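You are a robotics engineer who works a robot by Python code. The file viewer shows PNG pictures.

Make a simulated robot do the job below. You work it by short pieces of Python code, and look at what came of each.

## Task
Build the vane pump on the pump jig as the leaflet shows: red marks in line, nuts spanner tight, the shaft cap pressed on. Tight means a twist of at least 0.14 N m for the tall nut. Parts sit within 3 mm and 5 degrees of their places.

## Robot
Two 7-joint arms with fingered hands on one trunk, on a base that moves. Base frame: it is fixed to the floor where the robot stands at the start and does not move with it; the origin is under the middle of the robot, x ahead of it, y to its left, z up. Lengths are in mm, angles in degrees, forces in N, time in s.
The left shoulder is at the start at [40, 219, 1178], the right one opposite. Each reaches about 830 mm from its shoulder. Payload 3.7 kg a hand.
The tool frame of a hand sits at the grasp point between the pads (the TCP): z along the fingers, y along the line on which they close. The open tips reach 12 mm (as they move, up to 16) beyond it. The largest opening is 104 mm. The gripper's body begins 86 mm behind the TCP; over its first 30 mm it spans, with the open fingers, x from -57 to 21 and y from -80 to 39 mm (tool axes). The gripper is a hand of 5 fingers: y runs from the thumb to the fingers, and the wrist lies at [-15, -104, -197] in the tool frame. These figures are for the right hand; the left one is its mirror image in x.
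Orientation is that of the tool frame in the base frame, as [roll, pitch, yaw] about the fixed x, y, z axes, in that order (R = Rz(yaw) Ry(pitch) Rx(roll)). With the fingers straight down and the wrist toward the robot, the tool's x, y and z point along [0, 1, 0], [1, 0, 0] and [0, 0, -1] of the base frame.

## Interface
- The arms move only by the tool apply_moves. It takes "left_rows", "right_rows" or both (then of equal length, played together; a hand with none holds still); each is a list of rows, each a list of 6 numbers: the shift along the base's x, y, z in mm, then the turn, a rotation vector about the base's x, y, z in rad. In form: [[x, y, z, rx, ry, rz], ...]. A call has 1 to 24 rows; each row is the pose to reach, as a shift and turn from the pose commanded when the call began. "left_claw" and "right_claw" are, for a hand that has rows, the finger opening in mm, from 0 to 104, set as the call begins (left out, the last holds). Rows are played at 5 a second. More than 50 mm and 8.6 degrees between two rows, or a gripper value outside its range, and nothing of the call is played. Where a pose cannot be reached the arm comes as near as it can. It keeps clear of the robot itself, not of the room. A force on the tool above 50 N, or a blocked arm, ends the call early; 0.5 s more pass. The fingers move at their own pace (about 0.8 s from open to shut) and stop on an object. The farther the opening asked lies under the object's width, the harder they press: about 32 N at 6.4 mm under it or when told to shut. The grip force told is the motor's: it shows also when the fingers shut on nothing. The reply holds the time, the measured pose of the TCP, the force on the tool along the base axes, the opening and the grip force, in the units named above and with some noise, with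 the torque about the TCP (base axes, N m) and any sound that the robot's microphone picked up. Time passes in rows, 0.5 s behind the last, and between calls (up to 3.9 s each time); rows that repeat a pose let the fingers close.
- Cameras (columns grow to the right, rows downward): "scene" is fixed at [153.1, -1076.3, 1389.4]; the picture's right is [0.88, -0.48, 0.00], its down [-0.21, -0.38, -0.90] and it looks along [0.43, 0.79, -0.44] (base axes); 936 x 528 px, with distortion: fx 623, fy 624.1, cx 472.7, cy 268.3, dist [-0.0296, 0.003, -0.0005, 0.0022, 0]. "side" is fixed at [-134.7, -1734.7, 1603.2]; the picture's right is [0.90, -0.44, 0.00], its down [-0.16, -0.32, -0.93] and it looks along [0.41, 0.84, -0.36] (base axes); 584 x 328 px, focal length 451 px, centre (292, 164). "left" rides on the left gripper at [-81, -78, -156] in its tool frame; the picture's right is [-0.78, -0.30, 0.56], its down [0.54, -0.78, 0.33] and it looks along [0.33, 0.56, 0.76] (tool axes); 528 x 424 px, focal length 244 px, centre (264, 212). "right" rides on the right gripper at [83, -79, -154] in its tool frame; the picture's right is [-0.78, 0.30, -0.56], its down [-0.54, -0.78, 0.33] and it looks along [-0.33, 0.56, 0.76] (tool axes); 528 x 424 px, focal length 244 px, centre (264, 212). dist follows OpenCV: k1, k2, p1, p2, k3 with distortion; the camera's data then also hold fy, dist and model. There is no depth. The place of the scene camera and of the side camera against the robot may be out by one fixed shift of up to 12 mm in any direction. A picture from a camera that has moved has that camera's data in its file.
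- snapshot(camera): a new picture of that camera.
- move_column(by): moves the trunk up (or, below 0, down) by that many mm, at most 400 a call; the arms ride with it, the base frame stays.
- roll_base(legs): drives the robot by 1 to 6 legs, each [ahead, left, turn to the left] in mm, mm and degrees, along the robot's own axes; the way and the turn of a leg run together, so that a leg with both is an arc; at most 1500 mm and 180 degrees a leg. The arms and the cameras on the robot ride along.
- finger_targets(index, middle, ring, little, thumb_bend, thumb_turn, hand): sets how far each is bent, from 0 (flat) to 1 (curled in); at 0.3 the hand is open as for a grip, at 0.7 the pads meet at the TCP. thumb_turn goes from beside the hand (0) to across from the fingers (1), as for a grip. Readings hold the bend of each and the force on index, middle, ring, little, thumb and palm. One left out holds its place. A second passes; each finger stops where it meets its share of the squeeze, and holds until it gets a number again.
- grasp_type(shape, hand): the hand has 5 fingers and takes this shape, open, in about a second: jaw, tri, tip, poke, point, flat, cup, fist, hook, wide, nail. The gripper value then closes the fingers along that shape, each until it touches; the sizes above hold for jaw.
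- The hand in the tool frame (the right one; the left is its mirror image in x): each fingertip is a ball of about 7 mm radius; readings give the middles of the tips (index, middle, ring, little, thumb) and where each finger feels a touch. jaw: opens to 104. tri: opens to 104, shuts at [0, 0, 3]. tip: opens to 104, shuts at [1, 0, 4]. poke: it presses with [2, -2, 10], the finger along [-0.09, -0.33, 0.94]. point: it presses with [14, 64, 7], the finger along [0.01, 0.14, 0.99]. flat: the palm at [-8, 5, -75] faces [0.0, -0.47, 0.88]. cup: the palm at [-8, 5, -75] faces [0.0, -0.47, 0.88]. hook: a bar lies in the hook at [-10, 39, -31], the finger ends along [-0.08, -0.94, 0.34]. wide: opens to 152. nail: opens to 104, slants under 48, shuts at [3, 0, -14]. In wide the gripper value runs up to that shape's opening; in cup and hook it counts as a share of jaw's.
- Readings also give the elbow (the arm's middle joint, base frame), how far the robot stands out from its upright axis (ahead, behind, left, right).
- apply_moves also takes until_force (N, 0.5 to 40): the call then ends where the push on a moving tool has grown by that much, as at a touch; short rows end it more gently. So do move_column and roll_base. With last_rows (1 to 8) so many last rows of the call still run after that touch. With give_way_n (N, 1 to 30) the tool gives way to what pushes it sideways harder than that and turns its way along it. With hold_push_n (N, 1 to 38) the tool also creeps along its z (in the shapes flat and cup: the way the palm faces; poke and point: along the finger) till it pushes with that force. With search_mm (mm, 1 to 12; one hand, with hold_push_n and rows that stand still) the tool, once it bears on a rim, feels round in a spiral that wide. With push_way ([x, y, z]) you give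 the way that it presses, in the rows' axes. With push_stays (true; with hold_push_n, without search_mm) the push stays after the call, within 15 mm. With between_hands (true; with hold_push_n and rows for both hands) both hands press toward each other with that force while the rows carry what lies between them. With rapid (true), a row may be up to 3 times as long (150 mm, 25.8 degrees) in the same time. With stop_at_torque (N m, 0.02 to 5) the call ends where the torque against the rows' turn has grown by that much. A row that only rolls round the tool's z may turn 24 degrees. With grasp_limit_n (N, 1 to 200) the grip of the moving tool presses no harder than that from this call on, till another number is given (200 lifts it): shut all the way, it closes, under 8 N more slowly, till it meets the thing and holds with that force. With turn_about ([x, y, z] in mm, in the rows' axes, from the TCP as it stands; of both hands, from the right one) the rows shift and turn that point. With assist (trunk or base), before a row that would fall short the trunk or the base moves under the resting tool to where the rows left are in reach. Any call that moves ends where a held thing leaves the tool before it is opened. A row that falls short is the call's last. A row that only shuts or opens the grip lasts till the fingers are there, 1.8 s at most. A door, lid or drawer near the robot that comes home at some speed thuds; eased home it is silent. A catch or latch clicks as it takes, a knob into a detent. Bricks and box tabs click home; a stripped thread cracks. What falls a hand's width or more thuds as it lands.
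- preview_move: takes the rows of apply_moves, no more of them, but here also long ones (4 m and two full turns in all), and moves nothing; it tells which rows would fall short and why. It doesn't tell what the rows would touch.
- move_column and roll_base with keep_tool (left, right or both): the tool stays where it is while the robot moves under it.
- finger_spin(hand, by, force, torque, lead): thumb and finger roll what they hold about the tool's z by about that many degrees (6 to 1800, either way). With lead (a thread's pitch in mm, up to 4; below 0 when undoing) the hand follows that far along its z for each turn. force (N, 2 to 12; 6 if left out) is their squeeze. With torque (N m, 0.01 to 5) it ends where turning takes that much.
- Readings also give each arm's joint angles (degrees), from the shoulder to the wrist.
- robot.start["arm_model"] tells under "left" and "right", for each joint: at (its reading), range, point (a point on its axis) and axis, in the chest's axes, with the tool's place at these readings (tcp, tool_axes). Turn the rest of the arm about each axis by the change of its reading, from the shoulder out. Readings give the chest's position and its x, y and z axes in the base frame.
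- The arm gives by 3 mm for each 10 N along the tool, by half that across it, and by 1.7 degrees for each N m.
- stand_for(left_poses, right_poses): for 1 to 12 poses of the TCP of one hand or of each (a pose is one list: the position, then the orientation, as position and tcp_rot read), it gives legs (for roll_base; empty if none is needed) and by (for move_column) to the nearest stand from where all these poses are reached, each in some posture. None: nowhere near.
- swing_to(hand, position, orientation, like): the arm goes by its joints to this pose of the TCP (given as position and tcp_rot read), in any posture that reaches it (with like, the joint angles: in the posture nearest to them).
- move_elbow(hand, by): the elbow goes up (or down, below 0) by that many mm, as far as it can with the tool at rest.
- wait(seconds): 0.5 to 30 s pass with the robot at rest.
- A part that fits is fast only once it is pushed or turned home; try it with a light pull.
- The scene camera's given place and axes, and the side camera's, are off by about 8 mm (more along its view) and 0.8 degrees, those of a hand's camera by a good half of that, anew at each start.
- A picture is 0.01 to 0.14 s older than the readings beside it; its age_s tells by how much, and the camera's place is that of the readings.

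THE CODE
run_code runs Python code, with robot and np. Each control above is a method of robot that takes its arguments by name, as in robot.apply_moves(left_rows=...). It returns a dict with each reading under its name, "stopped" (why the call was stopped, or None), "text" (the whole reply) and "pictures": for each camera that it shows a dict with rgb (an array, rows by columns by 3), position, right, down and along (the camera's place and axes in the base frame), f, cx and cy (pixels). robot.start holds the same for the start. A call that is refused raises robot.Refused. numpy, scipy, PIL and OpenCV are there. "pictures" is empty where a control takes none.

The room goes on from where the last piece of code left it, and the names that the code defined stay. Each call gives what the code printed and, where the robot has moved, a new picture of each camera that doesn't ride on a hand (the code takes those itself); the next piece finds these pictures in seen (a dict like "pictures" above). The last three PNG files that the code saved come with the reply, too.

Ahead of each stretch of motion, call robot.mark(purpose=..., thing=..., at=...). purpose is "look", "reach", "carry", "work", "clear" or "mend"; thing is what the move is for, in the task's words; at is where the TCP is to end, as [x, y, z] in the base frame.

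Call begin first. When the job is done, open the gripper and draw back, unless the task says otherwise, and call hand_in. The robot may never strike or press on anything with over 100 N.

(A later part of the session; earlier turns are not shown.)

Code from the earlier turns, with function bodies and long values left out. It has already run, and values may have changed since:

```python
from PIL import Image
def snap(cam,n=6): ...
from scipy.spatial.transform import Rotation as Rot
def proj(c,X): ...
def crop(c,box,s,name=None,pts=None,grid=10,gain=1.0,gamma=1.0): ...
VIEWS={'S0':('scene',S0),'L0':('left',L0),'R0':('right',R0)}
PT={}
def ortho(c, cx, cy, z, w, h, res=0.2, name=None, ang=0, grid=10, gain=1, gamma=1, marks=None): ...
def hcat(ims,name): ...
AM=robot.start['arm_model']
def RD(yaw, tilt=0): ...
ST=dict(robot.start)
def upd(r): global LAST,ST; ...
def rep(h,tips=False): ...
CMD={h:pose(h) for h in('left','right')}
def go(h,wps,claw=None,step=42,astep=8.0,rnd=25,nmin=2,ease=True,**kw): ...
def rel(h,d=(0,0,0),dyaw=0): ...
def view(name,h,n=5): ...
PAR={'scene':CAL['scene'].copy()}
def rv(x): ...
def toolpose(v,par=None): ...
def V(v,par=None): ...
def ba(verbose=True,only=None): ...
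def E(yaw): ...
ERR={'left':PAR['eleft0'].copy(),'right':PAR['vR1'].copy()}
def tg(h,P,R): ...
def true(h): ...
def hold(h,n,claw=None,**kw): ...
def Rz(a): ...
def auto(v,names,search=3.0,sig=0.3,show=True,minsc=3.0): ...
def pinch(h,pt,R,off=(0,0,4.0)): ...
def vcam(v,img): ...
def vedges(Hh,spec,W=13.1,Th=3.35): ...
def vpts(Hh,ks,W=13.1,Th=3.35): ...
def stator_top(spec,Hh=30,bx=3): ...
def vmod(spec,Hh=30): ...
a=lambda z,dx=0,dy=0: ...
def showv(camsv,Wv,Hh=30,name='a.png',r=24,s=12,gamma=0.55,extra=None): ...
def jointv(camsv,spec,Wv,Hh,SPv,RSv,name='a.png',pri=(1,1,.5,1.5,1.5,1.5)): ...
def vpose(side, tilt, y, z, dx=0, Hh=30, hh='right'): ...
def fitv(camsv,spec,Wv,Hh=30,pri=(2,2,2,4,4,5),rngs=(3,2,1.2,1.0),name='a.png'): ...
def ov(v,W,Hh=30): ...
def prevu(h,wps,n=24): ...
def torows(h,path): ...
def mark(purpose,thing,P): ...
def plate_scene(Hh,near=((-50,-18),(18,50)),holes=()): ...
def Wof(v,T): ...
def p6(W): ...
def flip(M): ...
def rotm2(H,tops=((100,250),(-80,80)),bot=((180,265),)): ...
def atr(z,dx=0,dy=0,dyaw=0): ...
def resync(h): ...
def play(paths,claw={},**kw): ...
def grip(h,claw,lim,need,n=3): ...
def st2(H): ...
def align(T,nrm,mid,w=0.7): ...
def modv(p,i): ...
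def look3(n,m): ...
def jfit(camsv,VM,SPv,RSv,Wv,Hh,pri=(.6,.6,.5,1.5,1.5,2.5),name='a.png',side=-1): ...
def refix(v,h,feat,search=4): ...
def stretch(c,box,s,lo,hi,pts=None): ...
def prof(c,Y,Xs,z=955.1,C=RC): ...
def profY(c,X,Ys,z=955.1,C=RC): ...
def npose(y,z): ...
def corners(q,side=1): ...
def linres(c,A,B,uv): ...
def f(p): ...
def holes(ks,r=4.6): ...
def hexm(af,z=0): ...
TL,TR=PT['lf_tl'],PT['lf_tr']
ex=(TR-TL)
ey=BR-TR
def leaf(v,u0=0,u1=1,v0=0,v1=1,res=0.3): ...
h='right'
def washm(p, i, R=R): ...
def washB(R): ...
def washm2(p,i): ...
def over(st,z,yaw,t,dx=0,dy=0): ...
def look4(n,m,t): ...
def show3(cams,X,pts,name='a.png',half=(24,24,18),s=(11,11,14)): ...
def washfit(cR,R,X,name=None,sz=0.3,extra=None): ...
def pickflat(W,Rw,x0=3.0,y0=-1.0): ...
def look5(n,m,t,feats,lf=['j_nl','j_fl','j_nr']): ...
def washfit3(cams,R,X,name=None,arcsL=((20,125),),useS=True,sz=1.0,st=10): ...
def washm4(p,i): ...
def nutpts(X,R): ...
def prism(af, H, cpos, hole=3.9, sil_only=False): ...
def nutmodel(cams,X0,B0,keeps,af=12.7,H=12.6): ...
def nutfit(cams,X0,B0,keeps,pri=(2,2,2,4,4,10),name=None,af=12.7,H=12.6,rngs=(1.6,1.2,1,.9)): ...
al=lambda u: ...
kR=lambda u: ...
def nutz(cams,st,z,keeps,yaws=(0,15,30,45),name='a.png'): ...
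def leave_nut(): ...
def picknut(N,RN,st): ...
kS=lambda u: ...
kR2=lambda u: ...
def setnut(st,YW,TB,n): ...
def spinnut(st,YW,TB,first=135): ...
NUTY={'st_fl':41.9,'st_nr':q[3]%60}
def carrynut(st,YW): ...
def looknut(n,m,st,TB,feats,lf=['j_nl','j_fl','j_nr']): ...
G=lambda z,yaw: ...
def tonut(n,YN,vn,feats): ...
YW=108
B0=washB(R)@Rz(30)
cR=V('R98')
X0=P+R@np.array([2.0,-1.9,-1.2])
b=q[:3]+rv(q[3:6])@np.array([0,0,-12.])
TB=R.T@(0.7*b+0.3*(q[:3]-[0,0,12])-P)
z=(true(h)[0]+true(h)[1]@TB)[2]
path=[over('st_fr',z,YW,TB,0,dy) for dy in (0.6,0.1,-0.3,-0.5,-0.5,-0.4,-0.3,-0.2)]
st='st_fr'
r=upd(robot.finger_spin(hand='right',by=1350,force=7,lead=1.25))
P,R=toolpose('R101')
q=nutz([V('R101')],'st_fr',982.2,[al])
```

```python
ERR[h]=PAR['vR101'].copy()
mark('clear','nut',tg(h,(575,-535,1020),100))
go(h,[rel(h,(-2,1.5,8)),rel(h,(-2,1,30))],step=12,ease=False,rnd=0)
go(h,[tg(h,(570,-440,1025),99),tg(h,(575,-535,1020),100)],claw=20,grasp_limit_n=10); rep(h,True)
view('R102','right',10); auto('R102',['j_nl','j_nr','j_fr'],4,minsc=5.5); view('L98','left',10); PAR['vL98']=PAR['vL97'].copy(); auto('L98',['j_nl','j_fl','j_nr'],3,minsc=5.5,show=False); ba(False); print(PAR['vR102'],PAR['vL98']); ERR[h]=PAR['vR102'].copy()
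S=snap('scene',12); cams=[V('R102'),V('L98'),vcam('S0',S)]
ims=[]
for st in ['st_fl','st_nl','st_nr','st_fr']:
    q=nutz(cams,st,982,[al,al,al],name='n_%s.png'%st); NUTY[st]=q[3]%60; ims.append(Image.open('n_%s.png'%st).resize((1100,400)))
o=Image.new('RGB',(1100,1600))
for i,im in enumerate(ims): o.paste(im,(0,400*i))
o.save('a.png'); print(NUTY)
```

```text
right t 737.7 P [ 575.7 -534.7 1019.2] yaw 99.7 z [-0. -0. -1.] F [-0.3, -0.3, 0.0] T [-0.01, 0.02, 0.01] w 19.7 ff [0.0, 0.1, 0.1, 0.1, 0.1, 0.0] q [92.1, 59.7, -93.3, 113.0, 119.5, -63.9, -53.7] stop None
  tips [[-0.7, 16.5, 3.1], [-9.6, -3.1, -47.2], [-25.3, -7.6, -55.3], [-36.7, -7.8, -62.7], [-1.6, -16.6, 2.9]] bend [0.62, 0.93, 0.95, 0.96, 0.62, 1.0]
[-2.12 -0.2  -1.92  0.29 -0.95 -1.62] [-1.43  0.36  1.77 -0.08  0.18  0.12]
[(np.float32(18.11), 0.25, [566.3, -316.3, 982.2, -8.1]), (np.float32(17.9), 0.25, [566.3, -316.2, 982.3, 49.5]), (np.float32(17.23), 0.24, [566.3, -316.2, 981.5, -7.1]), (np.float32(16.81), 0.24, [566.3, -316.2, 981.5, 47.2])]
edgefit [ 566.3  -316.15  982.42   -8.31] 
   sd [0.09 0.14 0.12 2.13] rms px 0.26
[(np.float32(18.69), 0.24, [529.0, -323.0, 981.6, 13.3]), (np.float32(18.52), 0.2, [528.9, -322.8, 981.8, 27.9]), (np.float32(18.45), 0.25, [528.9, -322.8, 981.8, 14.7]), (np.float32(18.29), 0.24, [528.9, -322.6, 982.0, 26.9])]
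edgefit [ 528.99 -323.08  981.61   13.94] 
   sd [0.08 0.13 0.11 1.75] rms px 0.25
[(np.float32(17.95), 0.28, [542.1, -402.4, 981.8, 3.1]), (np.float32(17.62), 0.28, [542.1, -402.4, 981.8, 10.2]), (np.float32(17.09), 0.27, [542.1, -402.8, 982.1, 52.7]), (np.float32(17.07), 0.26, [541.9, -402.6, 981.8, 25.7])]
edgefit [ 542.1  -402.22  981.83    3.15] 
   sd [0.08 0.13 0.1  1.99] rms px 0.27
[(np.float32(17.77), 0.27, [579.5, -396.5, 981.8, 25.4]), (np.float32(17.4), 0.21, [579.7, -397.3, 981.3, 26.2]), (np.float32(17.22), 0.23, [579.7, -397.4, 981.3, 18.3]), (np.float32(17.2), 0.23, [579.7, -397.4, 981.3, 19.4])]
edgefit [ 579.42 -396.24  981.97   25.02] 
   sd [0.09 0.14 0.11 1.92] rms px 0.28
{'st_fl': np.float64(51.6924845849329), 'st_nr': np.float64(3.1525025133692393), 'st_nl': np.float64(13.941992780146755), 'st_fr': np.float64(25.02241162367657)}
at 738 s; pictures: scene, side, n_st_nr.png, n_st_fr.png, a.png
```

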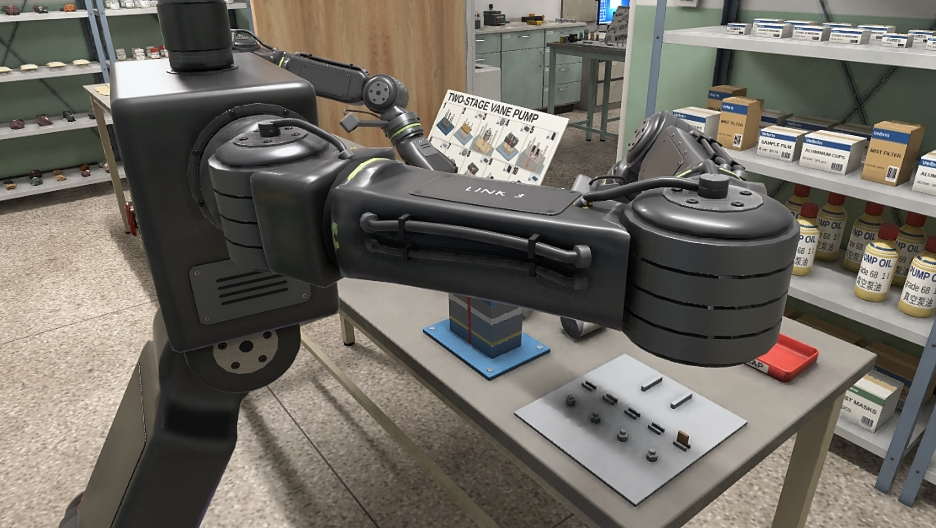

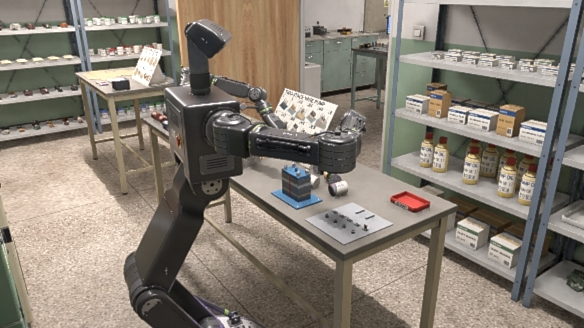

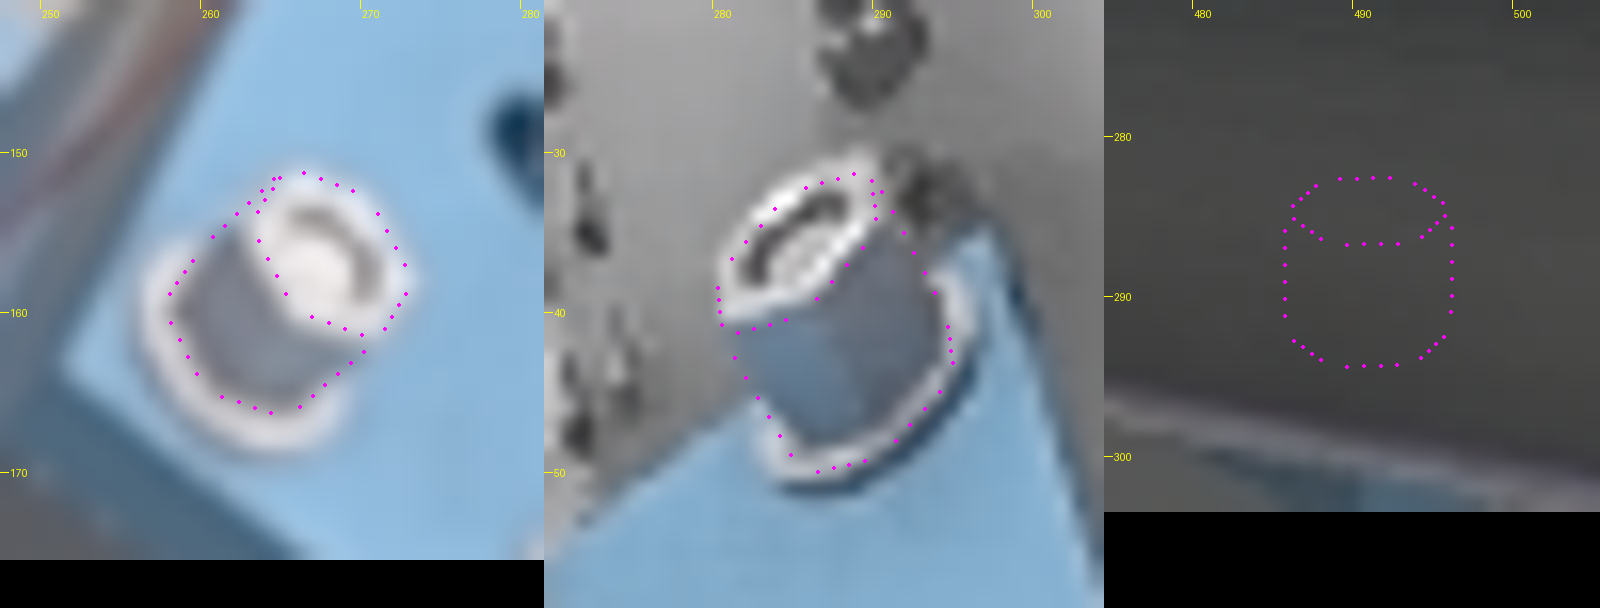

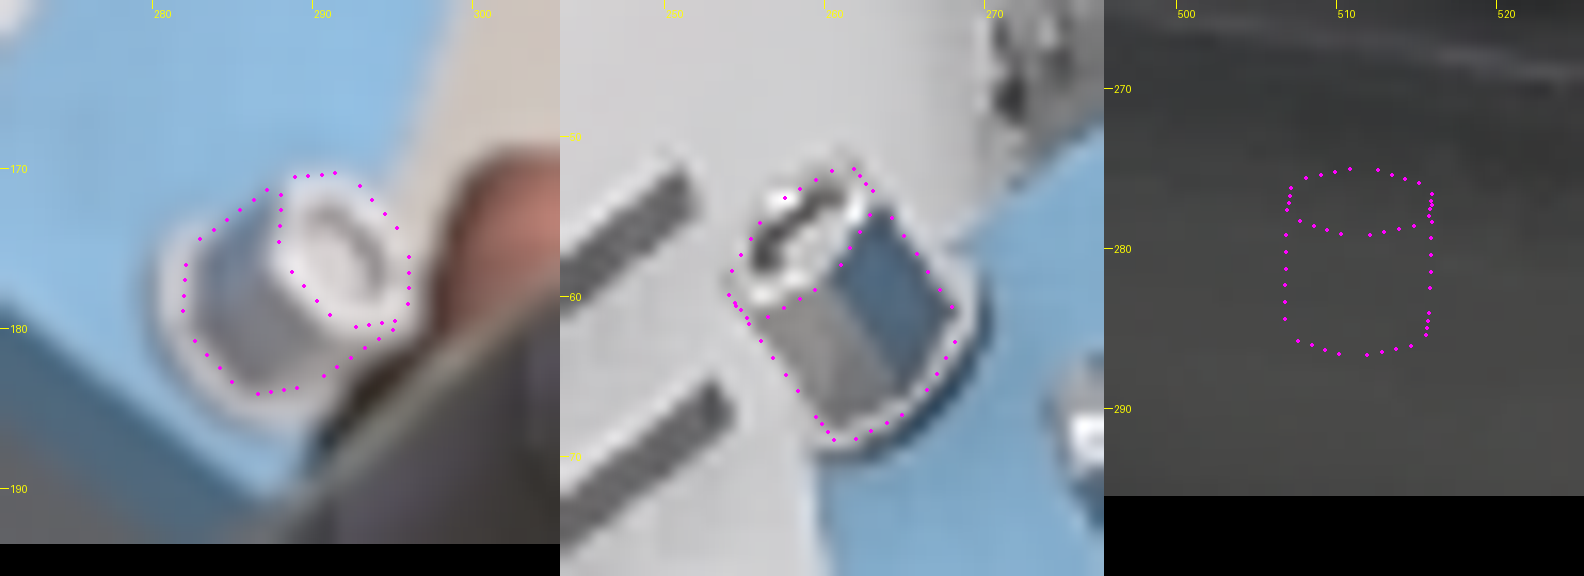

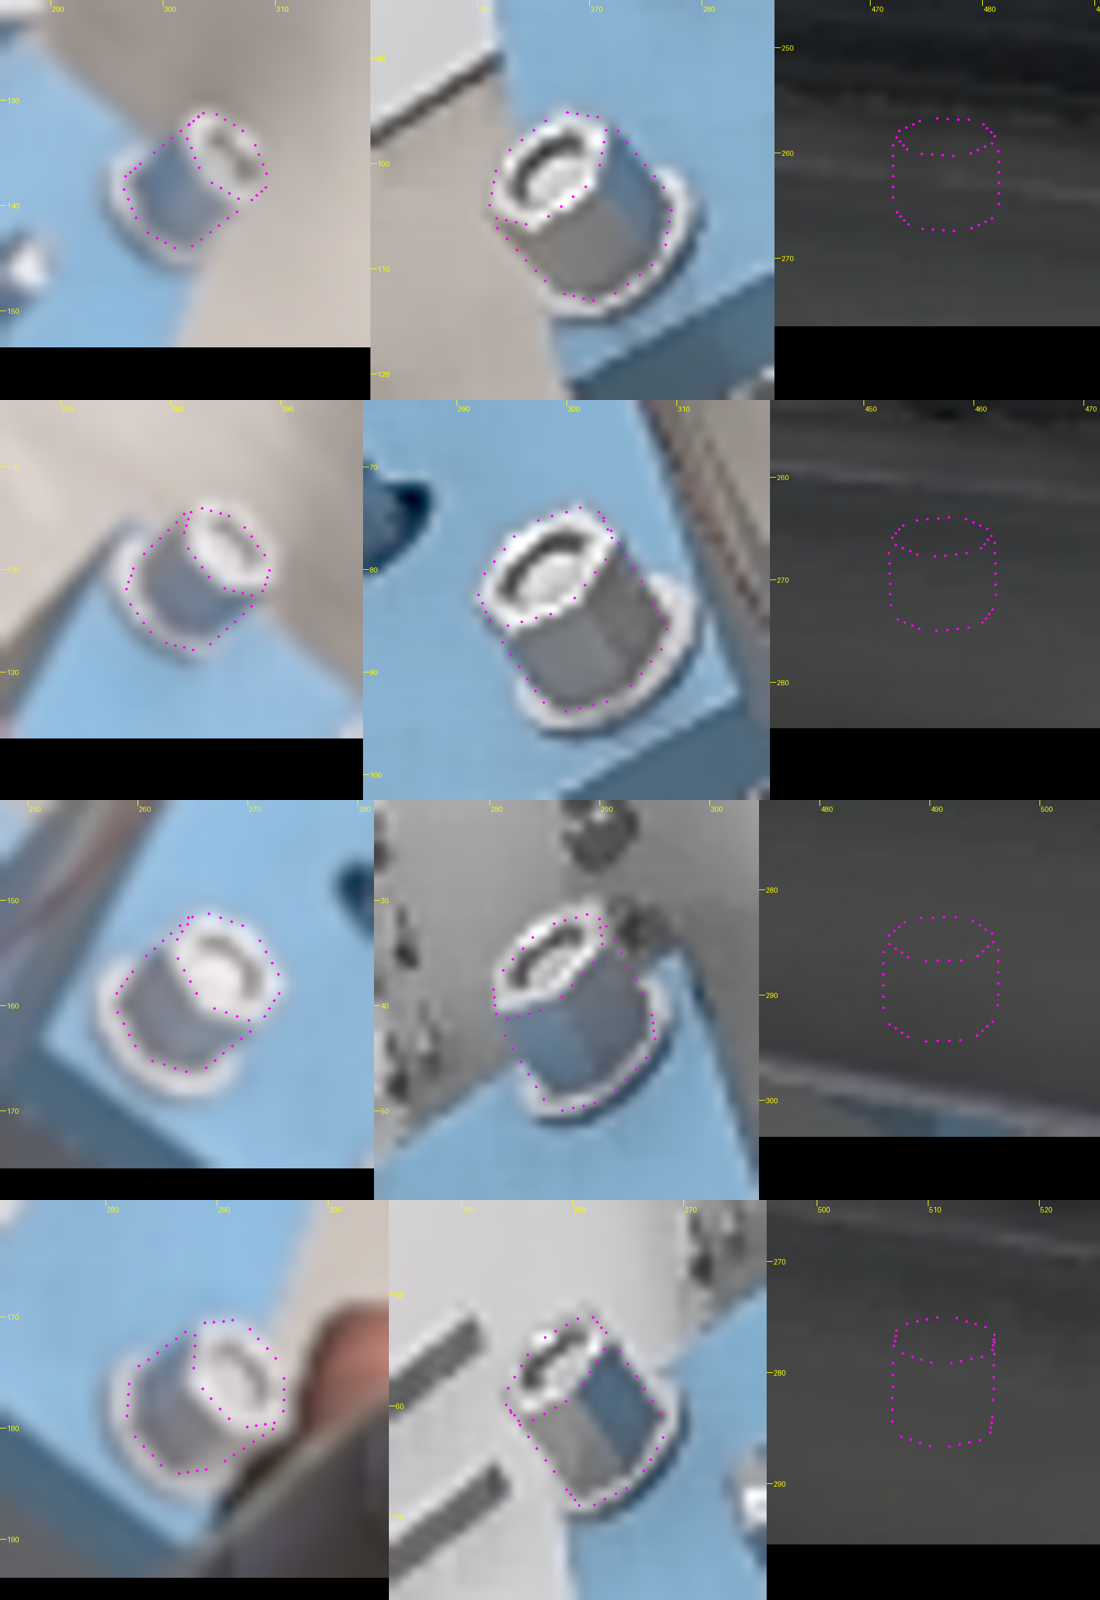

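```python
for X,nm in [((540,205,865),'spanner'),((780,540,870),'cap')]:
    res=[]
    for v in VIEWS:
        try: c=V(v)
        except Exception as e: continue
        d=np.array(X)-c['position']; z=d@c['along']; u=proj(c,X)[0]; H,W=c['rgb'].shape[:2]
        if z>0 and 5<u[0]<W-5 and 5<u[1]<H-5: res.append((round(np.linalg.norm(d)/c['f'],2),v,np.round(u).tolist(),np.round(c['position']).tolist()))
    res.sort(); print(nm,res[:12])
```

```text
spanner [(np.float64(1.75), 'L3', [118.0, 243.0], [396.0, -159.0, 1039.0]), (np.float64(1.84), 'L4', [148.0, 250.0], [396.0, -159.0, 1087.0]), (np.float64(1.86), 'L1', [154.0, 254.0], [390.0, -154.0, 1099.0]), (np.float64(2.06), 'L67', [85.0, 311.0], [475.0, -257.0, 1054.0]), (np.float64(2.09), 'L68', [86.0, 330.0], [502.0, -265.0, 1065.0]), (np.float64(2.13), 'L45', [90.0, 324.0], [609.0, -269.0, 1071.0]), (np.float64(2.14), 'L44', [94.0, 323.0], [607.0, -269.0, 1076.0]), (np.float64(2.31), 'S0', [356.0, 225.0], [152.0, -1078.0, 1380.0]), (np.float64(2.32), 'L8', [33.0, 374.0], [496.0, -336.0, 1034.0]), (np.float64(2.32), 'L9', [33.0, 374.0], [496.0, -336.0, 1034.0]), (np.float64(2.37), 'L0', [234.0, 287.0], [350.0, -122.0, 1303.0]), (np.float64(2.38), 'L7', [67.0, 410.0], [480.0, -330.0, 1088.0])]
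cap [(np.float64(2.9), 'S0', [399.0, 170.0], [152.0, -1078.0, 1380.0]), (np.float64(3.33), 'L3', [60.0, 188.0], [396.0, -159.0, 1039.0]), (np.float64(3.38), 'L4', [81.0, 195.0], [396.0, -159.0, 1087.0]), (np.float64(3.39), 'L1', [83.0, 203.0], [390.0, -154.0, 1099.0]), (np.float64(3.48), 'L45', [65.0, 209.0], [609.0, -269.0, 1071.0]), (np.float64(3.49), 'L44', [68.0, 209.0], [607.0, -269.0, 1076.0]), (np.float64(3.57), 'L67', [43.0, 232.0], [475.0, -257.0, 1054.0]), (np.float64(3.57), 'L68', [43.0, 243.0], [502.0, -265.0, 1065.0]), (np.float64(3.68), 'L0', [140.0, 260.0], [350.0, -122.0, 1303.0]), (np.float64(3.87), 'L7', [13.0, 329.0], [480.0, -330.0, 1088.0]), (np.float64(4.13), 'L5', [64.0, 283.0], [494.0, -376.0, 1182.0]), (np.float64(4.15), 'R65', [424.0, 140.0], [524.0, -410.0, 1120.0])]
at 738 s; pictures: none, as the robot has not moved
```

```python
ims=[]
for v,s,hf in [('L0',6,48),('L3',6,48),('S0',6,48)]:
    c=V(v); u=proj(c,(540,205,865))[0].astype(int); ims.append(crop(c,(u[0]-hf,u[1]-hf,u[0]+hf,u[1]+hf),s,grid=20,gamma=0.8))
hcat(ims,'a.png')
hcat([ortho(V(v),560,215,863,360,300,0.62,grid=50,gamma=0.8) for v in ['L0','L1','S0']],'b.png')
best=[]
for v in VIEWS:
    try: c=V(v)
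    except: continue
    X=TL+0.5*ex+0.85*ey; d=X-c['position']; u=proj(c,X)[0]
    if d@c['along']>0 and 10<u[0]<518 and 10<u[1]<414 and v!='S0': best.append((round(np.linalg.norm(d)),v))
best.sort(); print(best[:14])
leaf('L3',0,1,0.55,1,0.28).save('c.png')
```

```text
[(370, 'L40'), (381, 'L41'), (403, 'L45'), (405, 'L44'), (424, 'L50'), (424, 'L51'), (424, 'L53'), (424, 'L54'), (424, 'L65'), (425, 'L48'), (425, 'L49'), (425, 'L52'), (425, 'L55'), (425, 'L56')]
at 738 s; pictures: a.png, b.png, c.png
```

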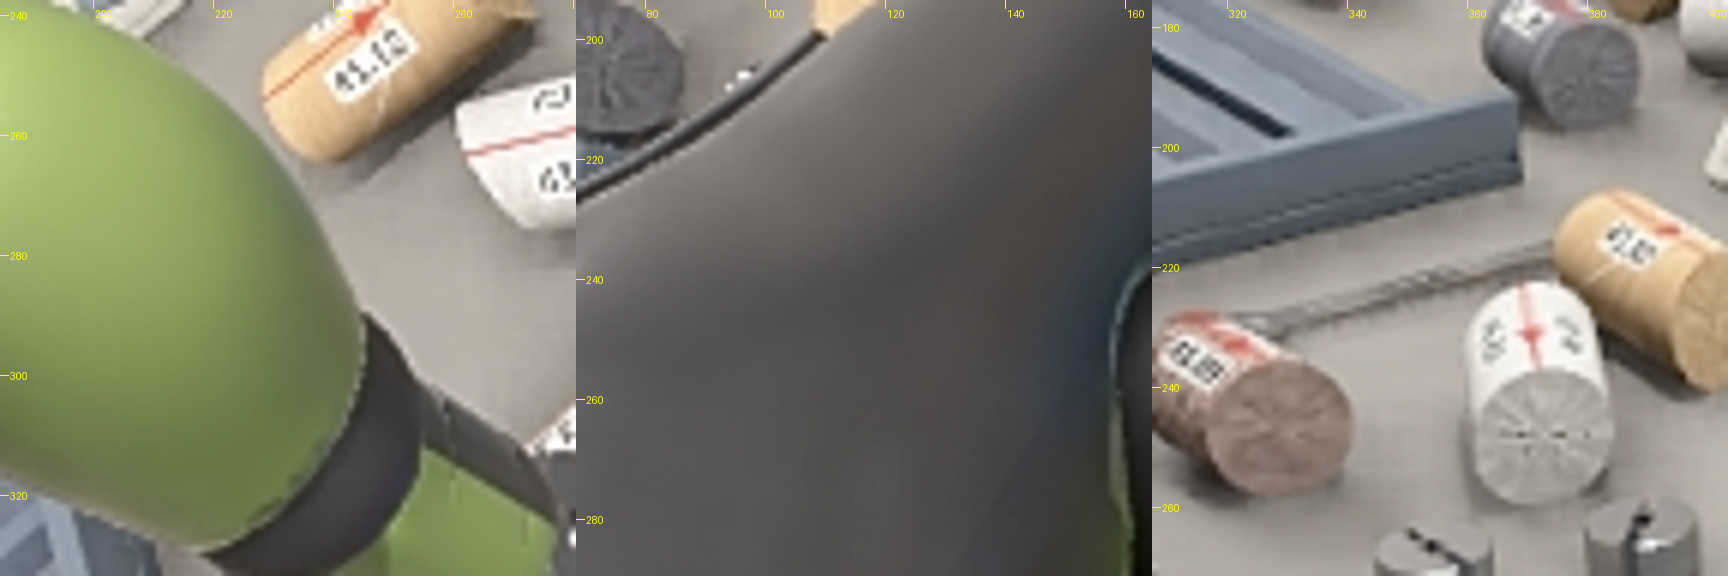

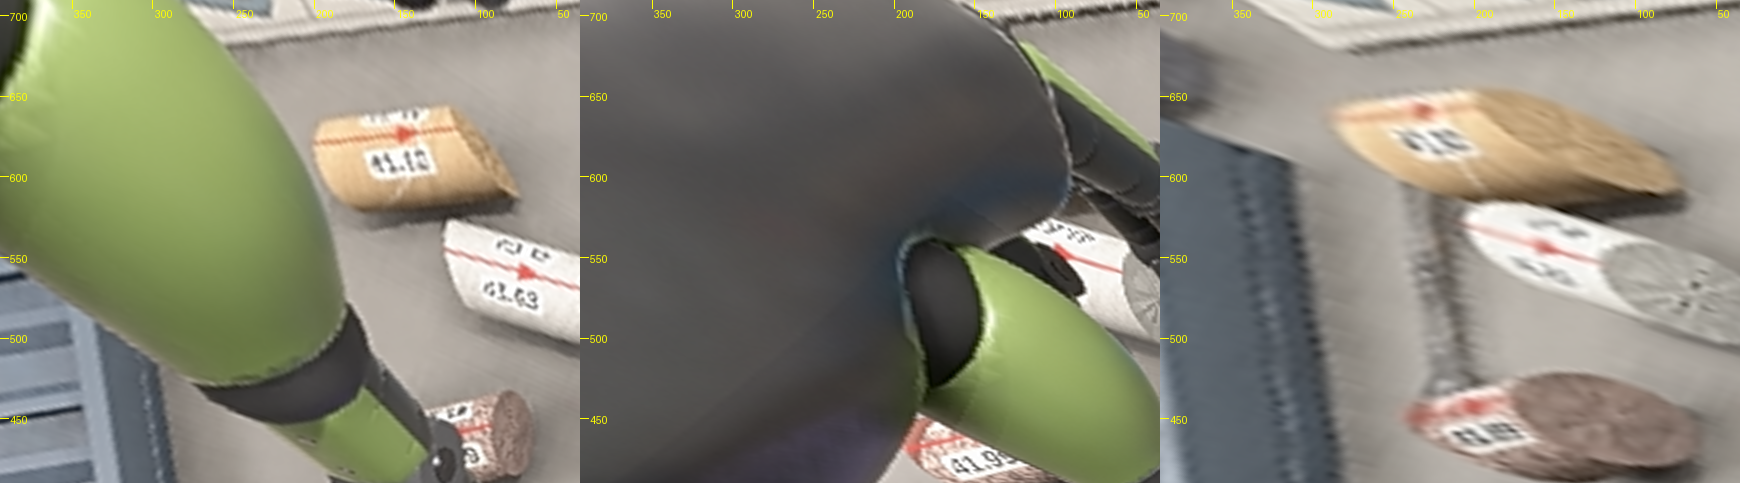

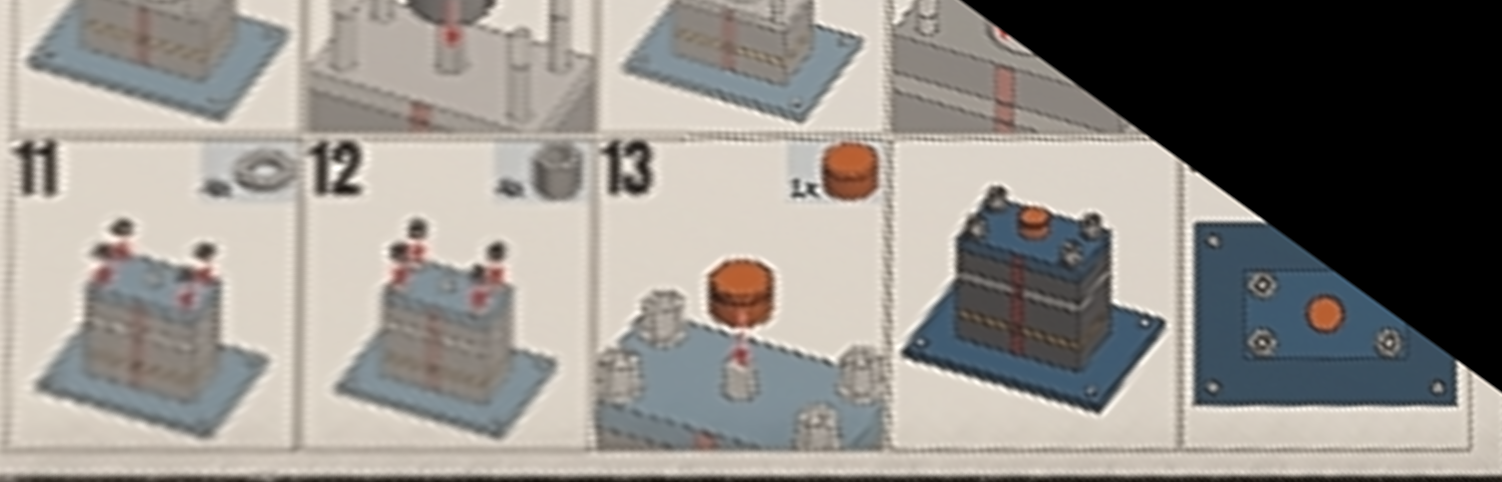

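```python
h='left'; ERR['left']=PAR['vL98'].copy(); print(ERR['left'], true('left')[0])
def eul(R): return Rot.from_matrix(R).as_euler('xyz',degrees=True).tolist()
for P,y in [((600,215,990),-83),((535,222,857),-83),((535,222,857),97)]:
    print(P,y); prevu(h,[tg(h,(600,0,1000),-70 if y<0 else 10),tg(h,(P[0],P[1],990),y),tg(h,P,y)])
def sp_pose(st,hd,L=72,z=968): 
    return [*(PT[st][:2]+L*E(hd)[0][:2]),z]+eul(RD(hd-90))
poses=[[535,222,857]+eul(RD(-83))]
for st,hds in [('st_fl',(70,20)),('st_nl',(95,45)),('st_fr',(30,-20)),('st_nr',(-25,-65))]:
    for hd in hds: poses.append(sp_pose(st,hd))
print(robot.stand_for(left_poses=poses))
print(robot.stand_for(left_poses=poses[:1]))
print(robot.stand_for(left_poses=poses[1:]))
```

```text
[-1.43  0.36  1.77 -0.08  0.18  0.12] [ 562.29 -144.64  991.15]
(600, 215, 990) -83
10 rows: every row is in reach
left fingertips at the last pose, as now bent (base frame): [[597.0, 169.0, 988.0], [614.0, 171.0, 988.0], [624.0, 225.0, 1047.0], [636.0, 227.0, 1053.0], [595.0, 261.0, 989.0]]
(535, 222, 857) -83
14 rows: every row is in reach
left fingertips at the last pose, as now bent (base frame): [[532.0, 176.0, 855.0], [549.0, 178.0, 855.0], [559.0, 232.0, 914.0], [571.0, 234.0, 920.0], [530.0, 268.0, 856.0]]
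(535, 222, 857) 97
26 rows: every row is in reach
left fingertips at the last pose, as now bent (base frame): [[539.0, 268.0, 855.0], [522.0, 266.0, 855.0], [511.0, 212.0, 914.0], [499.0, 210.0, 920.0], [541.0, 176.0, 856.0]]
{'stopped': None, 'text': 'legs: [[75.0, 75.0, 0.0]]\nby: -200.0', 'legs': [[75.0, 75.0, 0.0]], 'by': -200.0, 'pictures': {}}
{'stopped': None, 'text': 'legs: [[0.0, 150.0, 0.0]]\nby: 0.0', 'legs': [[0.0, 150.0, 0.0]], 'by': 0.0, 'pictures': {}}
{'stopped': None, 'text': 'legs: [[0.0, -75.0, 0.0]]\nby: -200.0', 'legs': [[0.0, -75.0, 0.0]], 'by': -200.0, 'pictures': {}}
at 738 s; pictures: scene, side
```

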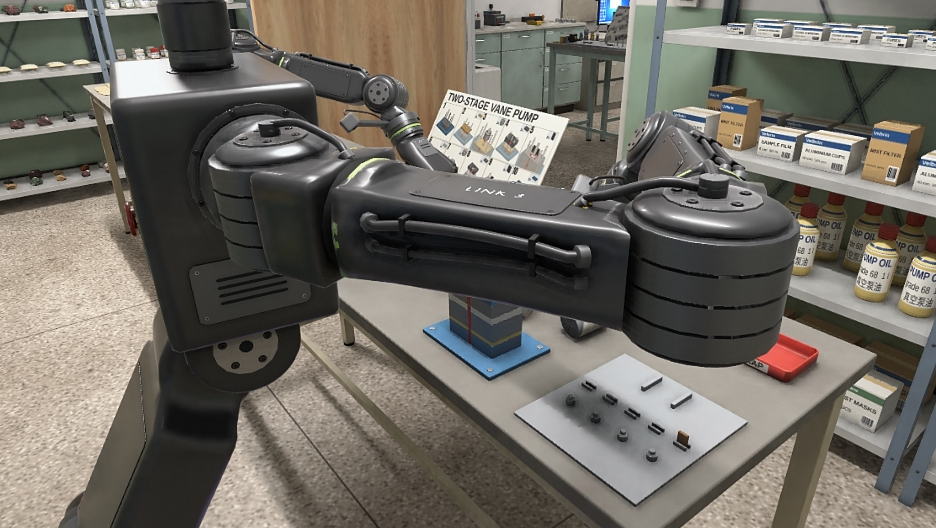

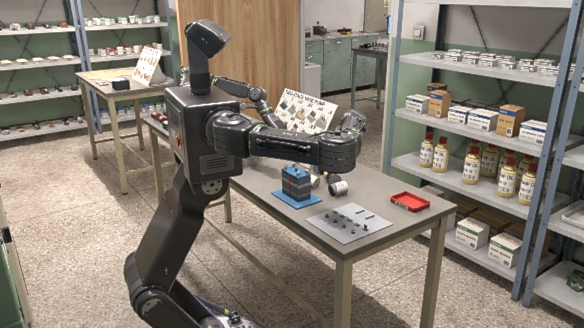

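```python
def sp_t(st,hd,L=72,z=968): return tg('left',(*(PT[st][:2]+L*E(hd)[0][:2]),z),hd-90)
for st,hds in [('st_fl',(90,50,10,-30)),('st_nl',(130,95,60,35)),('st_fr',(70,30,-10,-50)),('st_nr',(-17,-45,-75))]:
    print(st); prevu('left',[sp_t(st,hds[0],z=1010)]+[sp_t(st,hd) for hd in hds])
print(ST['chest position'],ST['left_joint angles'],AM['left']['range'])
```

```text
st_fl
26 rows: every row is in reach
left fingertips at the last pose, as now bent (base frame): [[599.0, -387.0, 966.0], [613.0, -395.0, 966.0], [654.0, -359.0, 1025.0], [665.0, -364.0, 1031.0], [652.0, -312.0, 968.0]]
st_nl
28 rows: left hand would fall short: row 4, 5, 6, 7, 8, 9, 10, 11, 12, 13, 14, 15, 16, 17, 18, 19 (row 4: joint 4 at its end (1 is at the shoulder); short by 3.0 mm and 2.0 degrees; another posture of the arm reaches the last pose; with assist the robot looks for a place from which the rows are in reach)
left fingertips at the last pose, as now bent (base frame): [[607.0, -323.0, 966.0], [621.0, -313.0, 966.0], [605.0, -261.0, 1025.0], [614.0, -253.0, 1031.0], [562.0, -243.0, 967.0]]
st_fr
24 rows: every row is in reach
left fingertips at the last pose, as now bent (base frame): [[586.0, -474.0, 966.0], [597.0, -487.0, 966.0], [647.0, -467.0, 1025.0], [656.0, -476.0, 1031.0], [661.0, -423.0, 968.0]]
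st_nr
17 rows: every row is in reach
left fingertips at the last pose, as now bent (base frame): [[515.0, -476.0, 966.0], [519.0, -492.0, 966.0], [574.0, -495.0, 1025.0], [578.0, -507.0, 1031.0], [605.0, -461.0, 968.0]]
[199.7, -376.1, 1220.7] [111.3, 77.5, -120.4, 124.1, 107.4, -46.4, -31.6] [[-66.0, 170.0], [-23.0, 147.0], [-147.0, 147.0], [2.0, 144.0], [-164.0, 164.0], [-115.0, 115.0], [-172.0, 172.0]]
at 738 s; pictures: scene, side
```

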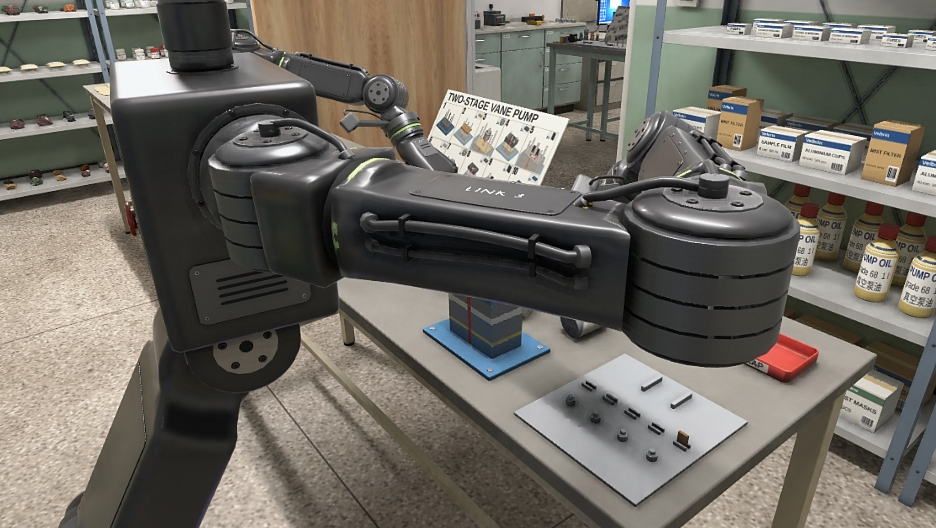

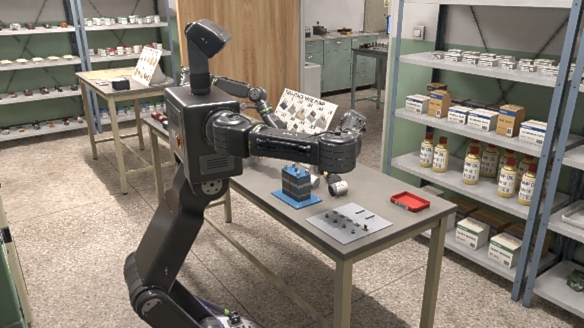

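```python
h='left'
mark('reach','spanner',(535,222,858))
upd(robot.grasp_type(shape='nail',hand='left'))
go(h,[tg(h,(592,30,1005),-76),tg(h,(585,222,985),-83)],claw=30,grasp_limit_n=12); rep(h,True); print(ST['left_elbow'],ST['chest position'])
view('L99','left',10); PAR['vL99']=ERR[h].copy(); c=V('L99')
crop(c,(0,0,528,424),2.4,'a.png',grid=50)
ortho(c,535,222,864,200,260,0.25,'b.png',grid=20,gamma=0.85)
```

```text
left t 741.6 P [584.6 222.1 985.9] yaw -83.2 z [ 0. -0. -1.] F [-0.5, 0.2, -0.2] T [0.01, -0.04, 0.01] w 31.0 ff [0.0, 0.1, 0.0, 0.0, 0.0, 0.0] q [92.9, 68.9, -112.4, 32.2, 139.0, -100.2, -121.4] stop None
  tips [[-2.5, 22.3, -13.2], [9.7, -3.6, -47.1], [24.9, -7.3, -54.3], [36.4, -7.2, -61.7], [-2.1, -23.2, -15.4]] bend [0.7, 0.93, 0.95, 0.96, 0.5, 1.0]
[369.0, 134.5, 1227.0] [199.8, -374.5, 1227.1]
at 742 s; pictures: scene, side, a.png, b.png
```

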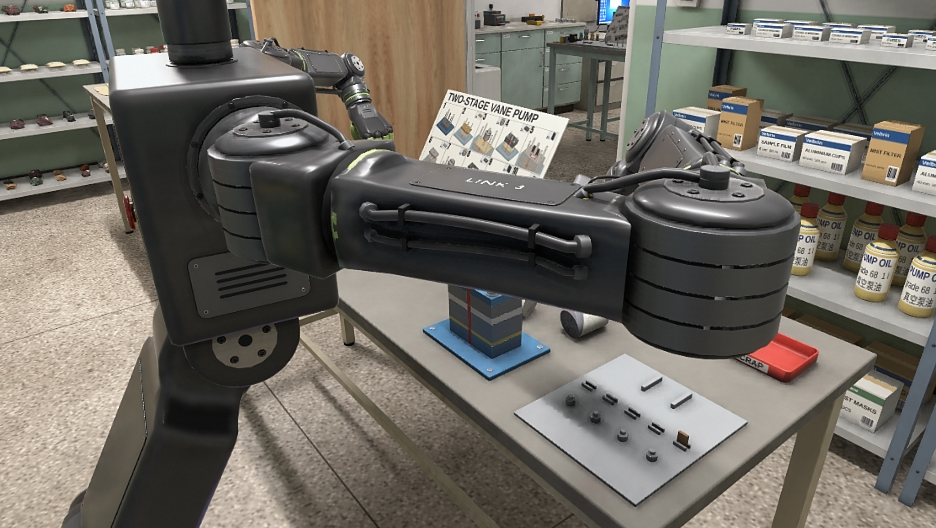

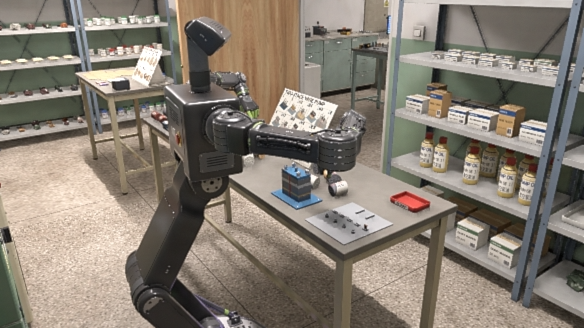

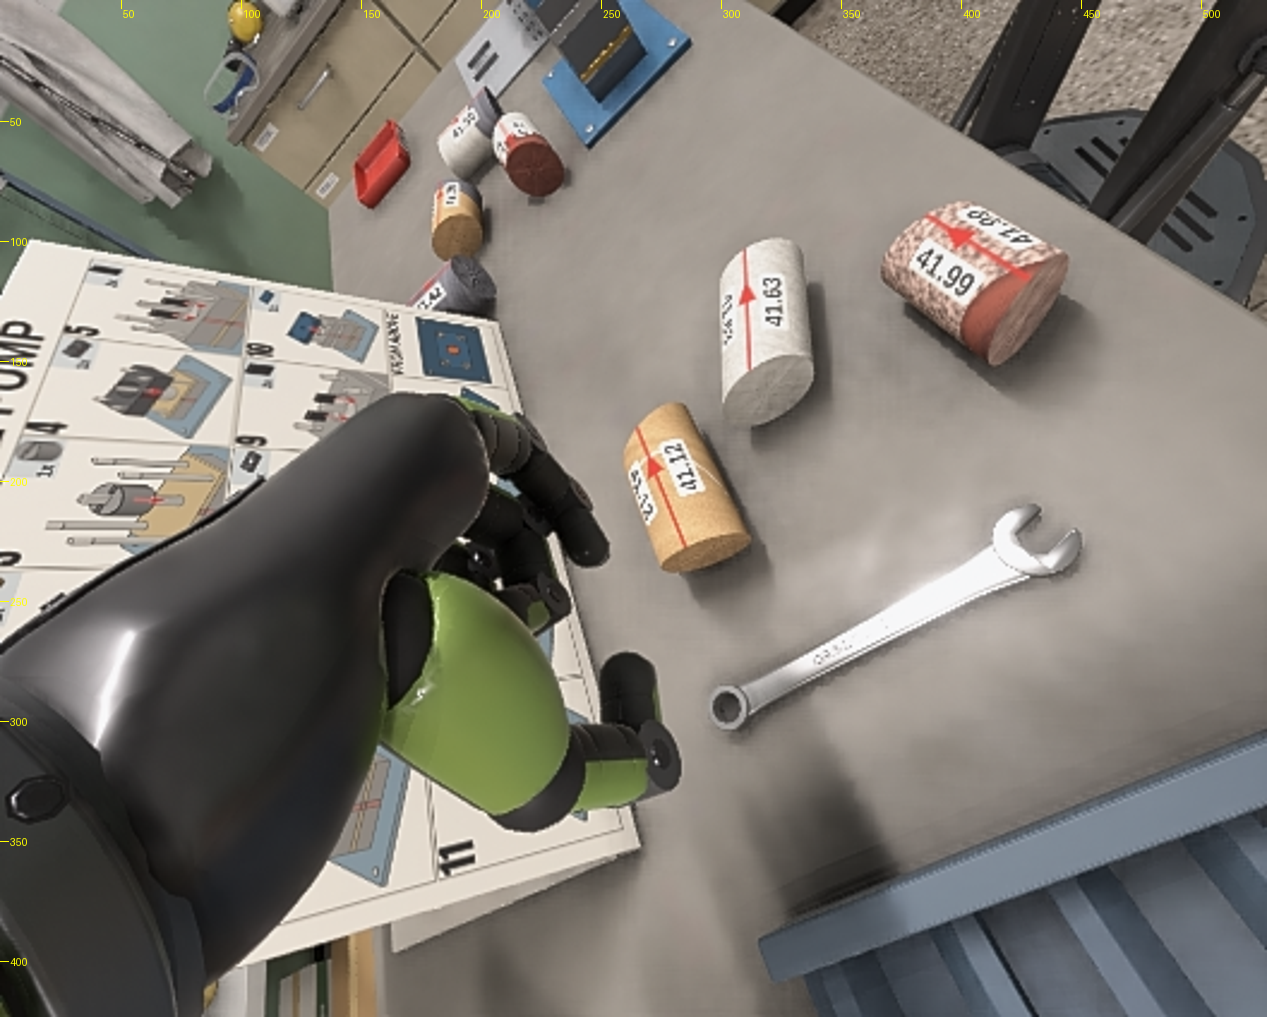

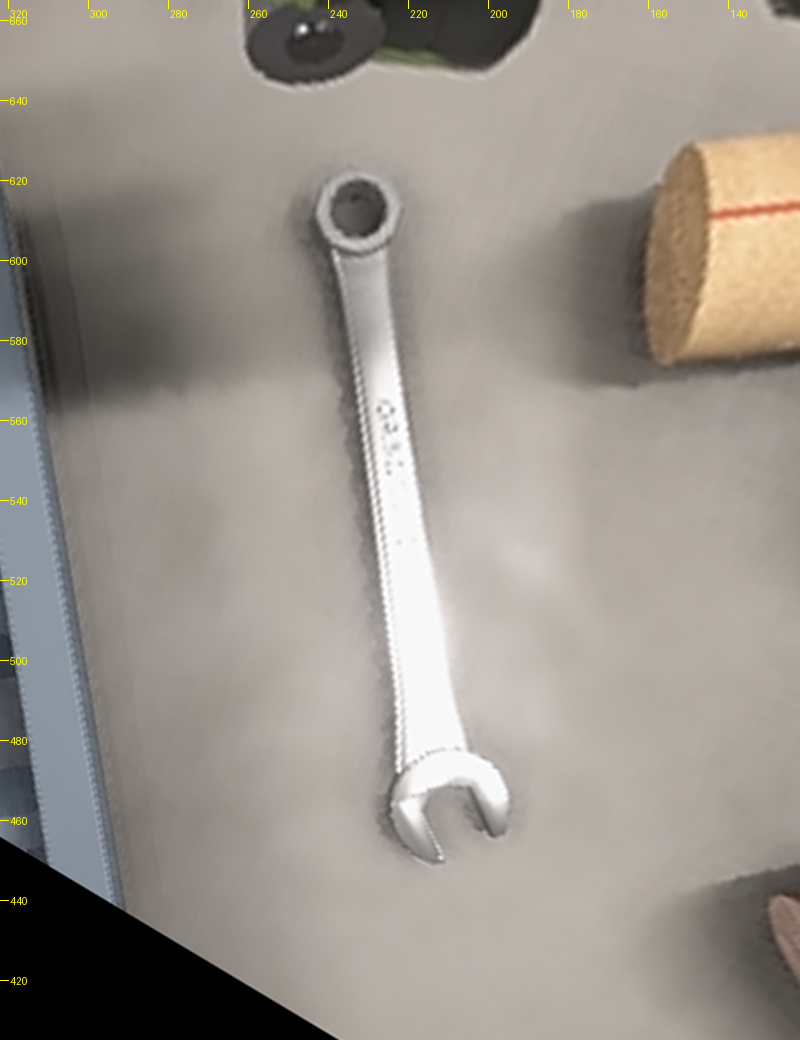

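```python
auto('L99',['j_nl','j_fl'],4,minsc=3); ba(False); print(PAR['vL99']); c=V('L99'); print(c['position'])
hcat([crop(c,(405,200,460,255),14,grid=10),crop(c,(288,265,343,320),14,grid=10,gamma=0.8)],'a.png')
hcat([ortho(c,465,209,865,50,50,0.07,grid=5),ortho(c,605,231,865,50,50,0.07,grid=5,gamma=0.8)],'b.png')
hcat([ortho(c,535,222,864,70,190,0.2,grid=10),ortho(V('S0'),535,222,864,70,190,0.2,grid=10)],'c.png')
```

```text
[-1.6   0.58  2.25 -0.22  0.02  0.05]
[ 492.64  287.68 1137.27]
at 742 s; pictures: a.png, b.png, c.png
```

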